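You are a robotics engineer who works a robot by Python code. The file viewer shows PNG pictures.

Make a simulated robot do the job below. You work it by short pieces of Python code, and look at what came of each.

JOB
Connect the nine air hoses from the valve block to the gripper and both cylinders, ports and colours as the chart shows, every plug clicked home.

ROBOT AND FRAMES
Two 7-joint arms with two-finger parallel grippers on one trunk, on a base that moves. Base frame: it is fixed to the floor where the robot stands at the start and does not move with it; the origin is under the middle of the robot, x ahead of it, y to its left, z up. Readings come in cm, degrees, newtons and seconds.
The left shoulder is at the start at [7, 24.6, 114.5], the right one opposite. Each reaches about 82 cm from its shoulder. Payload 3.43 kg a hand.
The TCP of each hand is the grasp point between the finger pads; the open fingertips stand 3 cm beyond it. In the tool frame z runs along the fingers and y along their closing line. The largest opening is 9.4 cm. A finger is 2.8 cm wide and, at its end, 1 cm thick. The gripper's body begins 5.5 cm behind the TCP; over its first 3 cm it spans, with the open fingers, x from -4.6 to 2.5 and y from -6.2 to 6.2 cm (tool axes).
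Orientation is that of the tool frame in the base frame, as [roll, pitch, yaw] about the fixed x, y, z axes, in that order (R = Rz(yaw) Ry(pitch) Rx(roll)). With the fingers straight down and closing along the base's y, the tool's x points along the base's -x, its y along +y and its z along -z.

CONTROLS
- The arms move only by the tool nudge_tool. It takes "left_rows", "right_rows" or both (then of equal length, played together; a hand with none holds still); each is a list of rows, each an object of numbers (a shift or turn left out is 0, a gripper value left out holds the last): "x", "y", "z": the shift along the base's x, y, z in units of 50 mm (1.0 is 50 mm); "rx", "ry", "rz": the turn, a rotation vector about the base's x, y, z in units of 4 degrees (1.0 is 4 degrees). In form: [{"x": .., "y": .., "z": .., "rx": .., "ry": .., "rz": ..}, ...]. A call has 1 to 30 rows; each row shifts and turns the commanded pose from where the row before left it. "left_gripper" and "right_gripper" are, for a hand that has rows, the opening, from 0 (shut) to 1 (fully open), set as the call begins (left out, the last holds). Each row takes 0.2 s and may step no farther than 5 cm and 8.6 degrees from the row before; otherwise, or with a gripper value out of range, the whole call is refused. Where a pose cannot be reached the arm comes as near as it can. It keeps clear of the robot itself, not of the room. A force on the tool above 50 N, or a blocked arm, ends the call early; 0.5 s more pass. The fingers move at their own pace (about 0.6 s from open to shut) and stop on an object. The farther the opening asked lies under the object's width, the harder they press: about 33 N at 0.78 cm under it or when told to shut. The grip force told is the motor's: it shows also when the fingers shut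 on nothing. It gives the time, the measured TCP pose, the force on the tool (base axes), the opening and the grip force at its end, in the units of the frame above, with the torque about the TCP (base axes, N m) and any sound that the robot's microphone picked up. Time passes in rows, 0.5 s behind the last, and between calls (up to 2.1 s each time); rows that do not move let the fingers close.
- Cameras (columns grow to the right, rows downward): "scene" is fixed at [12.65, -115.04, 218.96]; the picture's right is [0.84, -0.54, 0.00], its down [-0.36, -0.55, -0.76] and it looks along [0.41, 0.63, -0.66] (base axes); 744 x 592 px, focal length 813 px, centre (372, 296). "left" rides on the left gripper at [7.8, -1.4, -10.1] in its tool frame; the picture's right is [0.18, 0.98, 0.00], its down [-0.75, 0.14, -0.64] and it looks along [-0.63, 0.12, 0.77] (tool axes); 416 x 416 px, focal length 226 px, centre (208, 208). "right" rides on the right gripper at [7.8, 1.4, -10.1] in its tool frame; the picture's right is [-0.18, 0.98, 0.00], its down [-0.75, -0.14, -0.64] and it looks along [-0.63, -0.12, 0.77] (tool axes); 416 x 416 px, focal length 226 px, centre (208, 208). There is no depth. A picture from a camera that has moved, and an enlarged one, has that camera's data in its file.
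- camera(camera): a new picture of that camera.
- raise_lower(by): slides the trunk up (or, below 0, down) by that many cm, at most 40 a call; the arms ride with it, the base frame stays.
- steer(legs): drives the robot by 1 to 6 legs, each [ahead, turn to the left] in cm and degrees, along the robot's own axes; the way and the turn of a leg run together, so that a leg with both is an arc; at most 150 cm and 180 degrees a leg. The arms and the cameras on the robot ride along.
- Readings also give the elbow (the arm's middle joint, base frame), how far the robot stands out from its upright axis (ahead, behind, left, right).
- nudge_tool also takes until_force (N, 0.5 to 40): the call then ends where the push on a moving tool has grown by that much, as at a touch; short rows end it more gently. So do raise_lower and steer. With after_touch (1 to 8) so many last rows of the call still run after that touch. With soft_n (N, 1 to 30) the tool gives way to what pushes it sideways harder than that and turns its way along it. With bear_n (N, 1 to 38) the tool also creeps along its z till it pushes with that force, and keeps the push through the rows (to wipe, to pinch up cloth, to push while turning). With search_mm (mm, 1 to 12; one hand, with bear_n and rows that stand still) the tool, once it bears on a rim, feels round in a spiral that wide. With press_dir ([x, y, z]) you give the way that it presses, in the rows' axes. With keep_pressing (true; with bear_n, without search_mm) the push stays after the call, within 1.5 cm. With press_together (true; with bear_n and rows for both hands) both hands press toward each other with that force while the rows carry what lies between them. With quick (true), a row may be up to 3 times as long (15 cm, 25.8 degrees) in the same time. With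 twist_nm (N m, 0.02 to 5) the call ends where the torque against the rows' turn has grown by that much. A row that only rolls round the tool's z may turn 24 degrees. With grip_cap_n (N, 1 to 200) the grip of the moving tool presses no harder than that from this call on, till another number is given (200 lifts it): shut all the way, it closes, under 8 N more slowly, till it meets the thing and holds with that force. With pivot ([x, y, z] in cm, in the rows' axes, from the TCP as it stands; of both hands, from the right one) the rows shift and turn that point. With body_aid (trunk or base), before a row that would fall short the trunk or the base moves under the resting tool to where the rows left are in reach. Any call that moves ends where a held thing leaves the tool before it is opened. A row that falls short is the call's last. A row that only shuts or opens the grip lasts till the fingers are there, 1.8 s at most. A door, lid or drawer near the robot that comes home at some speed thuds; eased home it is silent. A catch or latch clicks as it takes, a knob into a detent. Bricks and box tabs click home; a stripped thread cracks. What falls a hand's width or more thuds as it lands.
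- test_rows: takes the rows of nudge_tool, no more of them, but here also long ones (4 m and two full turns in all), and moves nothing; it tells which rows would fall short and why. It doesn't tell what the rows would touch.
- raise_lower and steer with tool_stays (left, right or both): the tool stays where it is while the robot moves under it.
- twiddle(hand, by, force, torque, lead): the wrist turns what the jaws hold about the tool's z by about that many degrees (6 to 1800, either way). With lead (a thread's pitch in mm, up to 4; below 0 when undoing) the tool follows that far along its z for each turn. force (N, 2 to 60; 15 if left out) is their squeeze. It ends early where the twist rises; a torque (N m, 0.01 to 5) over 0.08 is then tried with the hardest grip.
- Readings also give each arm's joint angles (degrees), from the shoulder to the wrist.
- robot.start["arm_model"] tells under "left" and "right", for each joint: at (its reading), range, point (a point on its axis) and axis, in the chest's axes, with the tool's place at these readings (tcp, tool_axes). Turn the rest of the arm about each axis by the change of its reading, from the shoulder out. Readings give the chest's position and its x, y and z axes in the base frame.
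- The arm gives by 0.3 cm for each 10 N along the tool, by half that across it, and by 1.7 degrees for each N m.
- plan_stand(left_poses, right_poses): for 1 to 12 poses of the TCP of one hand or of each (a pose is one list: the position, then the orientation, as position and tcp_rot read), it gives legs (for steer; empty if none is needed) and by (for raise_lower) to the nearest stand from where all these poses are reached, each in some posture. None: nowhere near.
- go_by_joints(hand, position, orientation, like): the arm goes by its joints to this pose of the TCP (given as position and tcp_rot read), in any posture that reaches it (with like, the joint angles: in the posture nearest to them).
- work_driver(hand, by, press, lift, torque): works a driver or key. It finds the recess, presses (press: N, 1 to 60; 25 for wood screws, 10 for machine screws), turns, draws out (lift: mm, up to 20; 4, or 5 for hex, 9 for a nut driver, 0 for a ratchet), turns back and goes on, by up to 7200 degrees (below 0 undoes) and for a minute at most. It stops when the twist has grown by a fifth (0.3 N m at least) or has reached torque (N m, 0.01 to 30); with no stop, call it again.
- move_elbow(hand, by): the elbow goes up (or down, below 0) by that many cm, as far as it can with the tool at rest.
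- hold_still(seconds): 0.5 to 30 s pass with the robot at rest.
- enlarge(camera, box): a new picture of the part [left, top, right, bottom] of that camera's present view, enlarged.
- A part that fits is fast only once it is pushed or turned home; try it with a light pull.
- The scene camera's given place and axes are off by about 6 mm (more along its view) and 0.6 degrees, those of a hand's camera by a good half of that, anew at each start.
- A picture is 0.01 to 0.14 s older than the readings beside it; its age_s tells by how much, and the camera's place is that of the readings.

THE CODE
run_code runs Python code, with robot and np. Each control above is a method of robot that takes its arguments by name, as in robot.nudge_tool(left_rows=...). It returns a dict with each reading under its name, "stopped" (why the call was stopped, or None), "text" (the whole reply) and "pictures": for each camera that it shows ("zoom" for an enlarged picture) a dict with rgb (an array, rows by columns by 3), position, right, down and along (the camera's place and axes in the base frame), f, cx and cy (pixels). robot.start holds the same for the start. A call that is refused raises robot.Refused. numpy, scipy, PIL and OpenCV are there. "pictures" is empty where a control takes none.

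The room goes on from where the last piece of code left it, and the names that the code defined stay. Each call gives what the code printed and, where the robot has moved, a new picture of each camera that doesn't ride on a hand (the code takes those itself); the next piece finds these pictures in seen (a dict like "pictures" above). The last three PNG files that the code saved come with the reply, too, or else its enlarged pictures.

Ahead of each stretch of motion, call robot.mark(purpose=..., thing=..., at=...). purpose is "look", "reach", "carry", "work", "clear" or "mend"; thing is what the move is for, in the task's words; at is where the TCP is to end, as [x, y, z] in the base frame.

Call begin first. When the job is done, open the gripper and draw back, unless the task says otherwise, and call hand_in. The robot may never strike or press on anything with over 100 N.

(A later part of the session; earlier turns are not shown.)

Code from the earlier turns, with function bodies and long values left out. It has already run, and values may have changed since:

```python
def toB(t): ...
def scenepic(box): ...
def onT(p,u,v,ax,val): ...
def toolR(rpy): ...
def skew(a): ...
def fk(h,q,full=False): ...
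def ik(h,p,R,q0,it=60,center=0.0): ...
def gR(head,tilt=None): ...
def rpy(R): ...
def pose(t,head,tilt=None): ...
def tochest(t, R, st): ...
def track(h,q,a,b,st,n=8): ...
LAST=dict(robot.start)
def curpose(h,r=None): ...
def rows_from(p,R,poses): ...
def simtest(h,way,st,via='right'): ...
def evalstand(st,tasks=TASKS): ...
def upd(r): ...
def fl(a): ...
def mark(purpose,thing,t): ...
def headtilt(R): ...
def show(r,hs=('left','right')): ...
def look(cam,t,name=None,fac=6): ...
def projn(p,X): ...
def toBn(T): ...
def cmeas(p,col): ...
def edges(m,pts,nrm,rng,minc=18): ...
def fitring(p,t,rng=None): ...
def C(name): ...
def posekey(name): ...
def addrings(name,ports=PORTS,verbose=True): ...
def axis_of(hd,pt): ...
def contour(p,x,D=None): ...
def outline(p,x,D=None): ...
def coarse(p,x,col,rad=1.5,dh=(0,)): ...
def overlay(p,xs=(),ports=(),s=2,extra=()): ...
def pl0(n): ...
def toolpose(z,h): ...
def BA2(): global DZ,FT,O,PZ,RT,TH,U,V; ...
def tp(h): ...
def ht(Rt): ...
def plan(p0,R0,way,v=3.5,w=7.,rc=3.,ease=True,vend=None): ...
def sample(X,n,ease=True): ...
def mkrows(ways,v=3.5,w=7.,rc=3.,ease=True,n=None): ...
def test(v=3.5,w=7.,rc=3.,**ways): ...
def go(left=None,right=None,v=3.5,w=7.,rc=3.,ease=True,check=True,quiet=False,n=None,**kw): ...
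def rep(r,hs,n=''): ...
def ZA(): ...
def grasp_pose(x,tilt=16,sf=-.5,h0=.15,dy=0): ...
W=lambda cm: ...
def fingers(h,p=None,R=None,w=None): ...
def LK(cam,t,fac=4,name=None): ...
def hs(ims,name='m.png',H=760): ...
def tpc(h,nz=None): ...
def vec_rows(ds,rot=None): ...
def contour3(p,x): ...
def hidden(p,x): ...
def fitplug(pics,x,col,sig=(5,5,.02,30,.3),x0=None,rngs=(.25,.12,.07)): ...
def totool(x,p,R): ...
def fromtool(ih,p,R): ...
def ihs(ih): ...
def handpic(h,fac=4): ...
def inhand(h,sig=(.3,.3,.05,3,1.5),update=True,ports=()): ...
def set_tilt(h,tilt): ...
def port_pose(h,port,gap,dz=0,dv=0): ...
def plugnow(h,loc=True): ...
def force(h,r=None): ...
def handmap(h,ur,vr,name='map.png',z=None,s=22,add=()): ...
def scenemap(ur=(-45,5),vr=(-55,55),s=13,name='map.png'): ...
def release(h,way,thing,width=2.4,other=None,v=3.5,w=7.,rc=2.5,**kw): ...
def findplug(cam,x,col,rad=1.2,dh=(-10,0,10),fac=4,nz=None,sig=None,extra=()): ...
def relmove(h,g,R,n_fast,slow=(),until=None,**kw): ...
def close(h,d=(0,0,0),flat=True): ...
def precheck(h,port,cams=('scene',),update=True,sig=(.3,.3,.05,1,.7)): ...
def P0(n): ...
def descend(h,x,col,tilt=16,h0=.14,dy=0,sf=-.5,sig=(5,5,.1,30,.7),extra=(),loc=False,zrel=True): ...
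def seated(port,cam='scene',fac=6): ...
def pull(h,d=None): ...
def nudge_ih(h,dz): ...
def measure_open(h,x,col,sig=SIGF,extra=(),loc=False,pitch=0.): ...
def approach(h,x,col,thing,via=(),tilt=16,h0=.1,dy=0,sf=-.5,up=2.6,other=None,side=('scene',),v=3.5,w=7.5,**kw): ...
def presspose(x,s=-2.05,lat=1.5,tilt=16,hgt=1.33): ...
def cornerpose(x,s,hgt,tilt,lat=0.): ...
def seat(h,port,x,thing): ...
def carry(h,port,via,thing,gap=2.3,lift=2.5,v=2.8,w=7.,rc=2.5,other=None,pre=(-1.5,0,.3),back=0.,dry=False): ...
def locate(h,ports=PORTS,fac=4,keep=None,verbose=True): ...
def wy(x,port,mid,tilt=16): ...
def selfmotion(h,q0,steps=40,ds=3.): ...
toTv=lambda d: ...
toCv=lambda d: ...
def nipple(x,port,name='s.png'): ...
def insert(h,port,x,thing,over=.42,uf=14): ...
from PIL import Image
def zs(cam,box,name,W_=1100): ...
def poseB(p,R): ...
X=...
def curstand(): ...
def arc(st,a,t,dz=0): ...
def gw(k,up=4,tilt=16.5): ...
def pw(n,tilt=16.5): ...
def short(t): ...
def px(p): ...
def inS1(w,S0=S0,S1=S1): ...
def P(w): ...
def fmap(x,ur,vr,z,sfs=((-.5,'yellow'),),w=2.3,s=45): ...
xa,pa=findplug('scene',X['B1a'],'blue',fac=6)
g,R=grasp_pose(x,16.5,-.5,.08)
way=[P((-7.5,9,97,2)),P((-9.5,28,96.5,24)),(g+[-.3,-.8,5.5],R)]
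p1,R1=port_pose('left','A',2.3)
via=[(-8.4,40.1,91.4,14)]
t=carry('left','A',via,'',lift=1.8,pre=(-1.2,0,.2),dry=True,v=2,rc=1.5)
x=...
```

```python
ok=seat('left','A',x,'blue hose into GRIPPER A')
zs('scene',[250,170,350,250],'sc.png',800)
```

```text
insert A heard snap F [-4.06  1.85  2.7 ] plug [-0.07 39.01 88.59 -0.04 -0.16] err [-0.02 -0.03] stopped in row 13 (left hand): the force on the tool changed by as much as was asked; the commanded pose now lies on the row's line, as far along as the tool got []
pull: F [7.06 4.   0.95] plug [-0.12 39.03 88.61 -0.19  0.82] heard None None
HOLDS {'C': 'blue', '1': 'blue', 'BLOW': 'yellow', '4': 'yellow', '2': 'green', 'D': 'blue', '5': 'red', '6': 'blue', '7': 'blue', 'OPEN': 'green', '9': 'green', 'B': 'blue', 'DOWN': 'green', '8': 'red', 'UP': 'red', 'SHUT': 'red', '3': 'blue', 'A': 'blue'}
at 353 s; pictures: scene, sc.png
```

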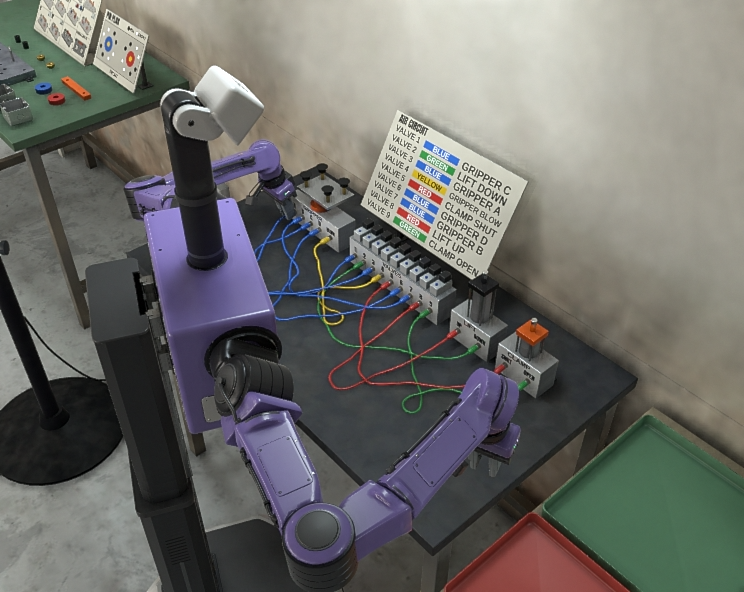

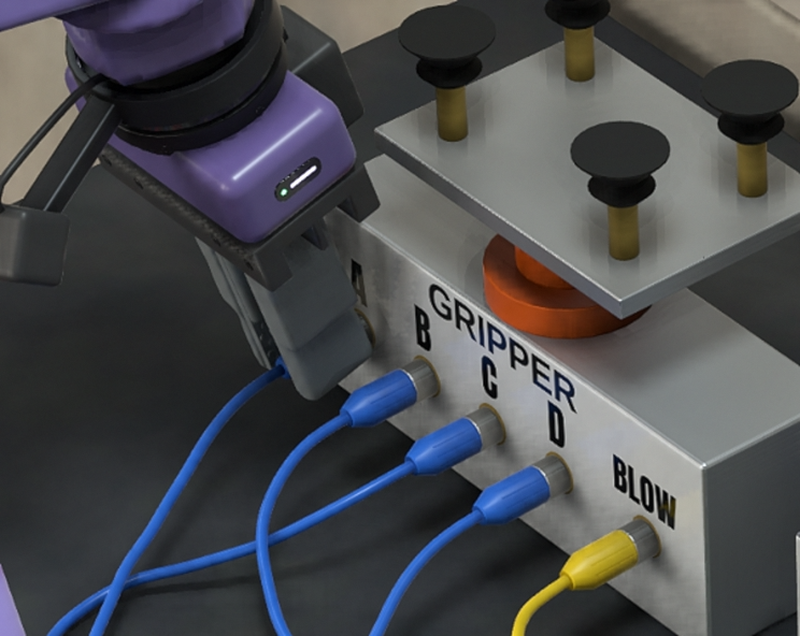

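```python
way=[P((-7,39.5,97,-3,16)),P((-19,42,107,-62,4))]
print(test(left=way,v=3.5))
r=release('left',way,'blue hose at GRIPPER A',width=2.3,v=3.5,w=8)
f=robot.camera(camera='left')['pictures']['left']['rgb'];Image.fromarray(f).resize((1000,1000),Image.LANCZOS).save('lf.png')
ims=[seated(n) for n in ['A','B','C','D','BLOW','1','2','3','4','5','6','7','8','9','UP','DOWN','SHUT','OPEN']]
ims=[np.array(Image.fromarray(np.asarray(i)).resize((280,280))) for i in ims]
Image.fromarray(np.vstack([np.hstack(ims[i:i+6]) for i in (0,6,12)])).save('all.png')
zs('scene',[235,105,570,440],'sc.png',1300)
```

```text
(13, 'every row is in reach')
left 14 T [-19.02  41.86 106.92] [-61.89   3.39  -0.27] F [ 0.9  -0.75  0.2 ] w 2.29 g 0.1 q [ 110  138   88  110  -49 -131  -20]
   stopped: None {"left joints allow a turn about the tool's z of": [170.0, -240.0]}
seated A scene [-0.11  0.   -0.    0.63  0.14] 56 56
seated B scene [-0.1   0.01  0.    0.5   0.59] 56 56
seated C scene [-0.13 -0.   -0.    0.1   0.07] 53 56
seated D scene [-0.1   0.   -0.    0.28 -0.05] 56 56
seated BLOW scene [-0.1   0.   -0.    0.97  0.05] 56 56
seated 1 scene [-0.13  0.01  0.    0.59  0.01] 56 56
seated 2 scene [-0.13 -0.   -0.01  0.61  0.3 ] 52 56
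seated 3 scene [-0.1   0.   -0.   -0.03 -0.05] 55 56
seated 4 scene [-0.17 -0.   -0.01  0.44  1.32] 54 56
seated 5 scene [-0.16  0.   -0.    0.65  1.22] 56 56
seated 6 scene [-0.1   0.01  0.01 -0.12  0.21] 56 56
seated 7 scene [-0.09  0.01  0.01 -0.47 -0.09] 56 56
seated 8 scene [-0.08  0.01  0.   -0.43 -0.08] 56 56
seated 9 scene [-0.09  0.01  0.    0.24  0.31] 56 56
seated UP scene [-0.15  0.01  0.01  0.07  1.44] 56 56
seated DOWN scene [-0.1   0.01  0.01 -0.35 -0.07] 56 56
seated SHUT scene [-0.13 -0.01 -0.    0.26  1.65] 56 56
seated OPEN scene [-0.1   0.01 -0.    0.83 -0.12] 51 54
at 356 s; pictures: scene, lf.png, all.png, sc.png
```

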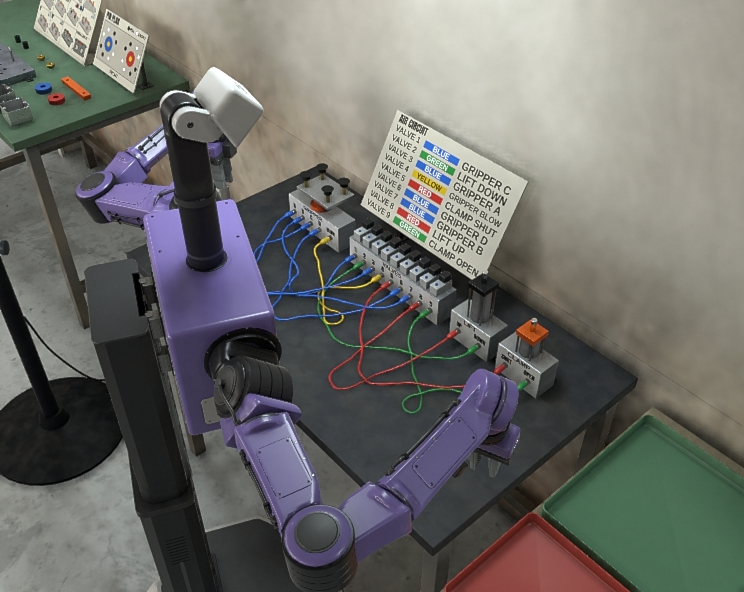

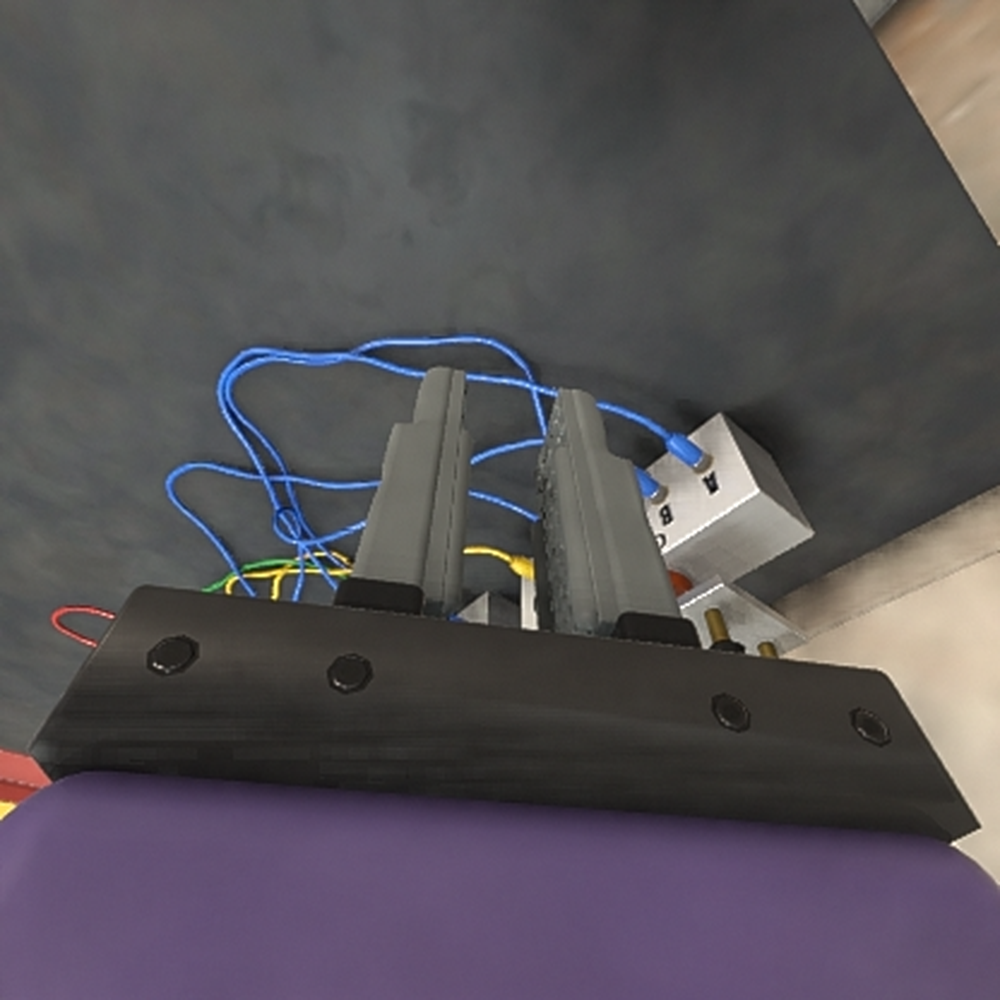

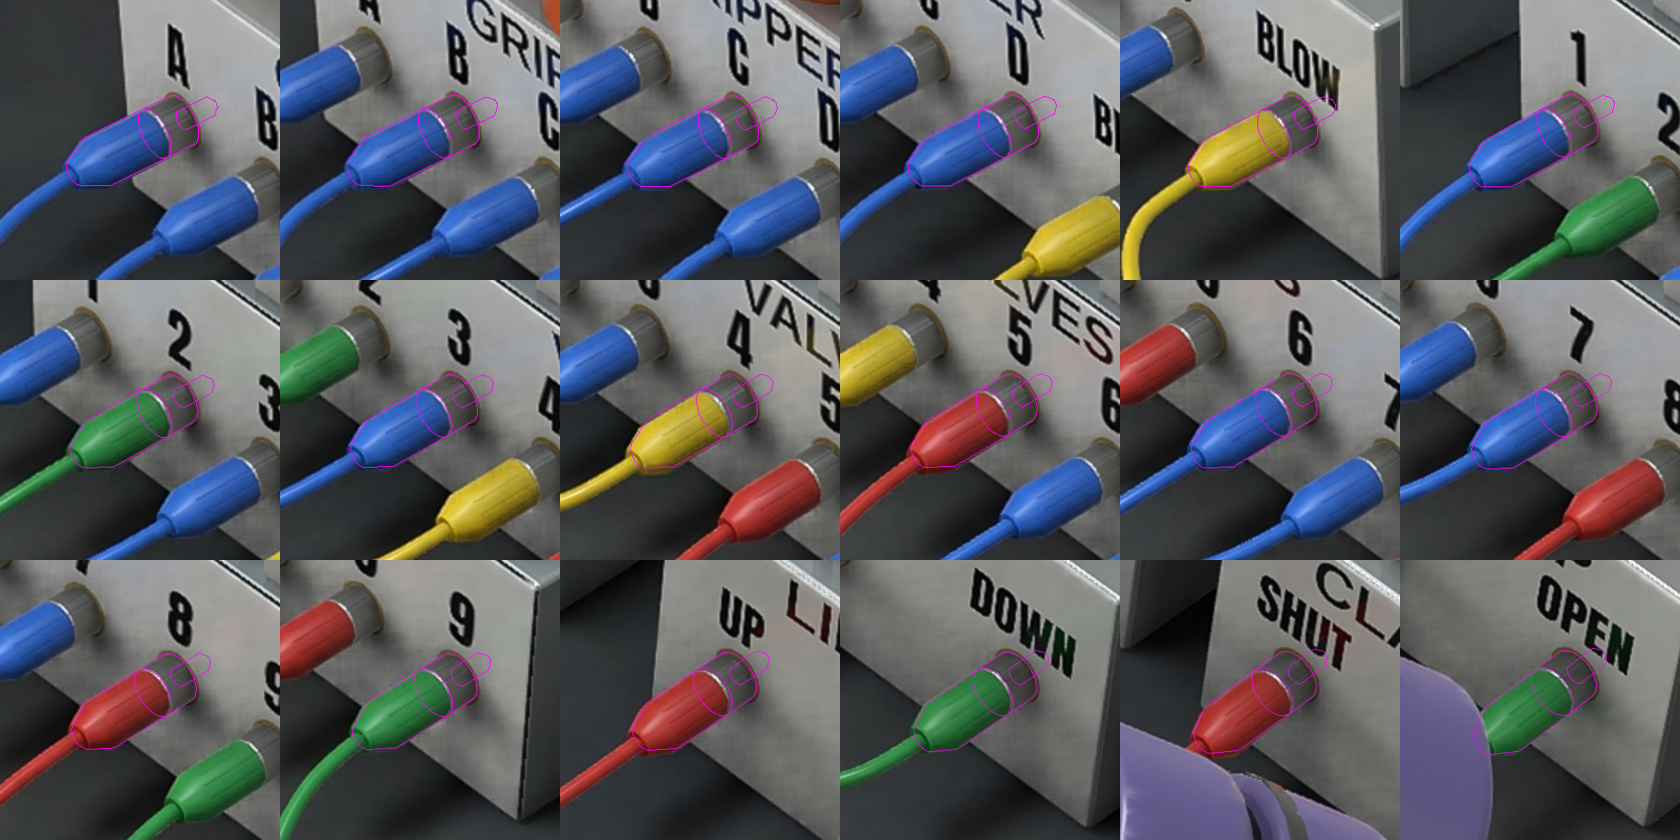

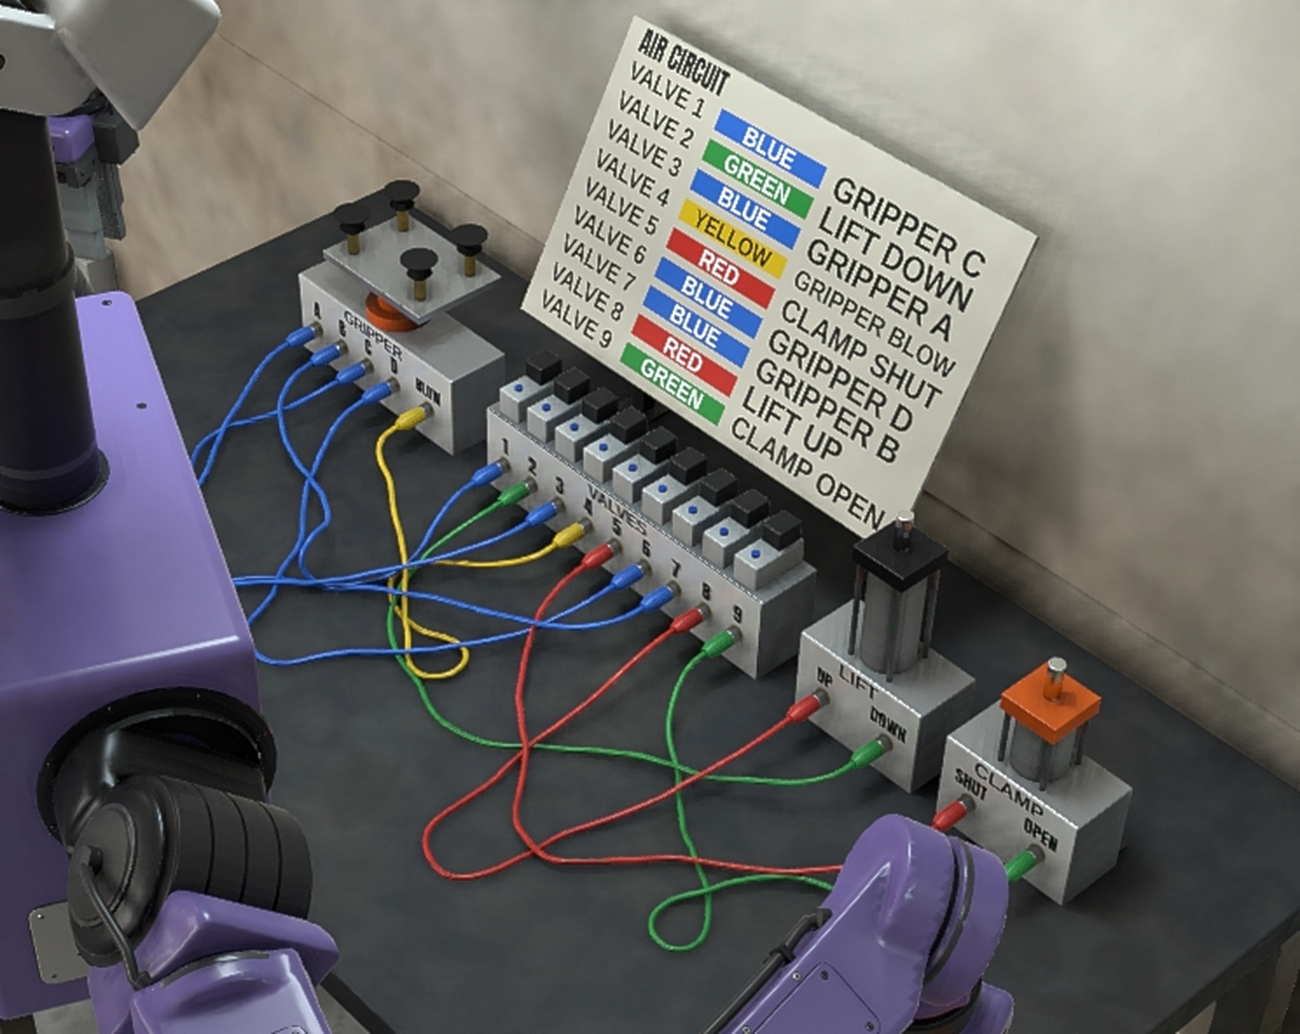

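Request:
hand_in()

```text
Handed in.
```

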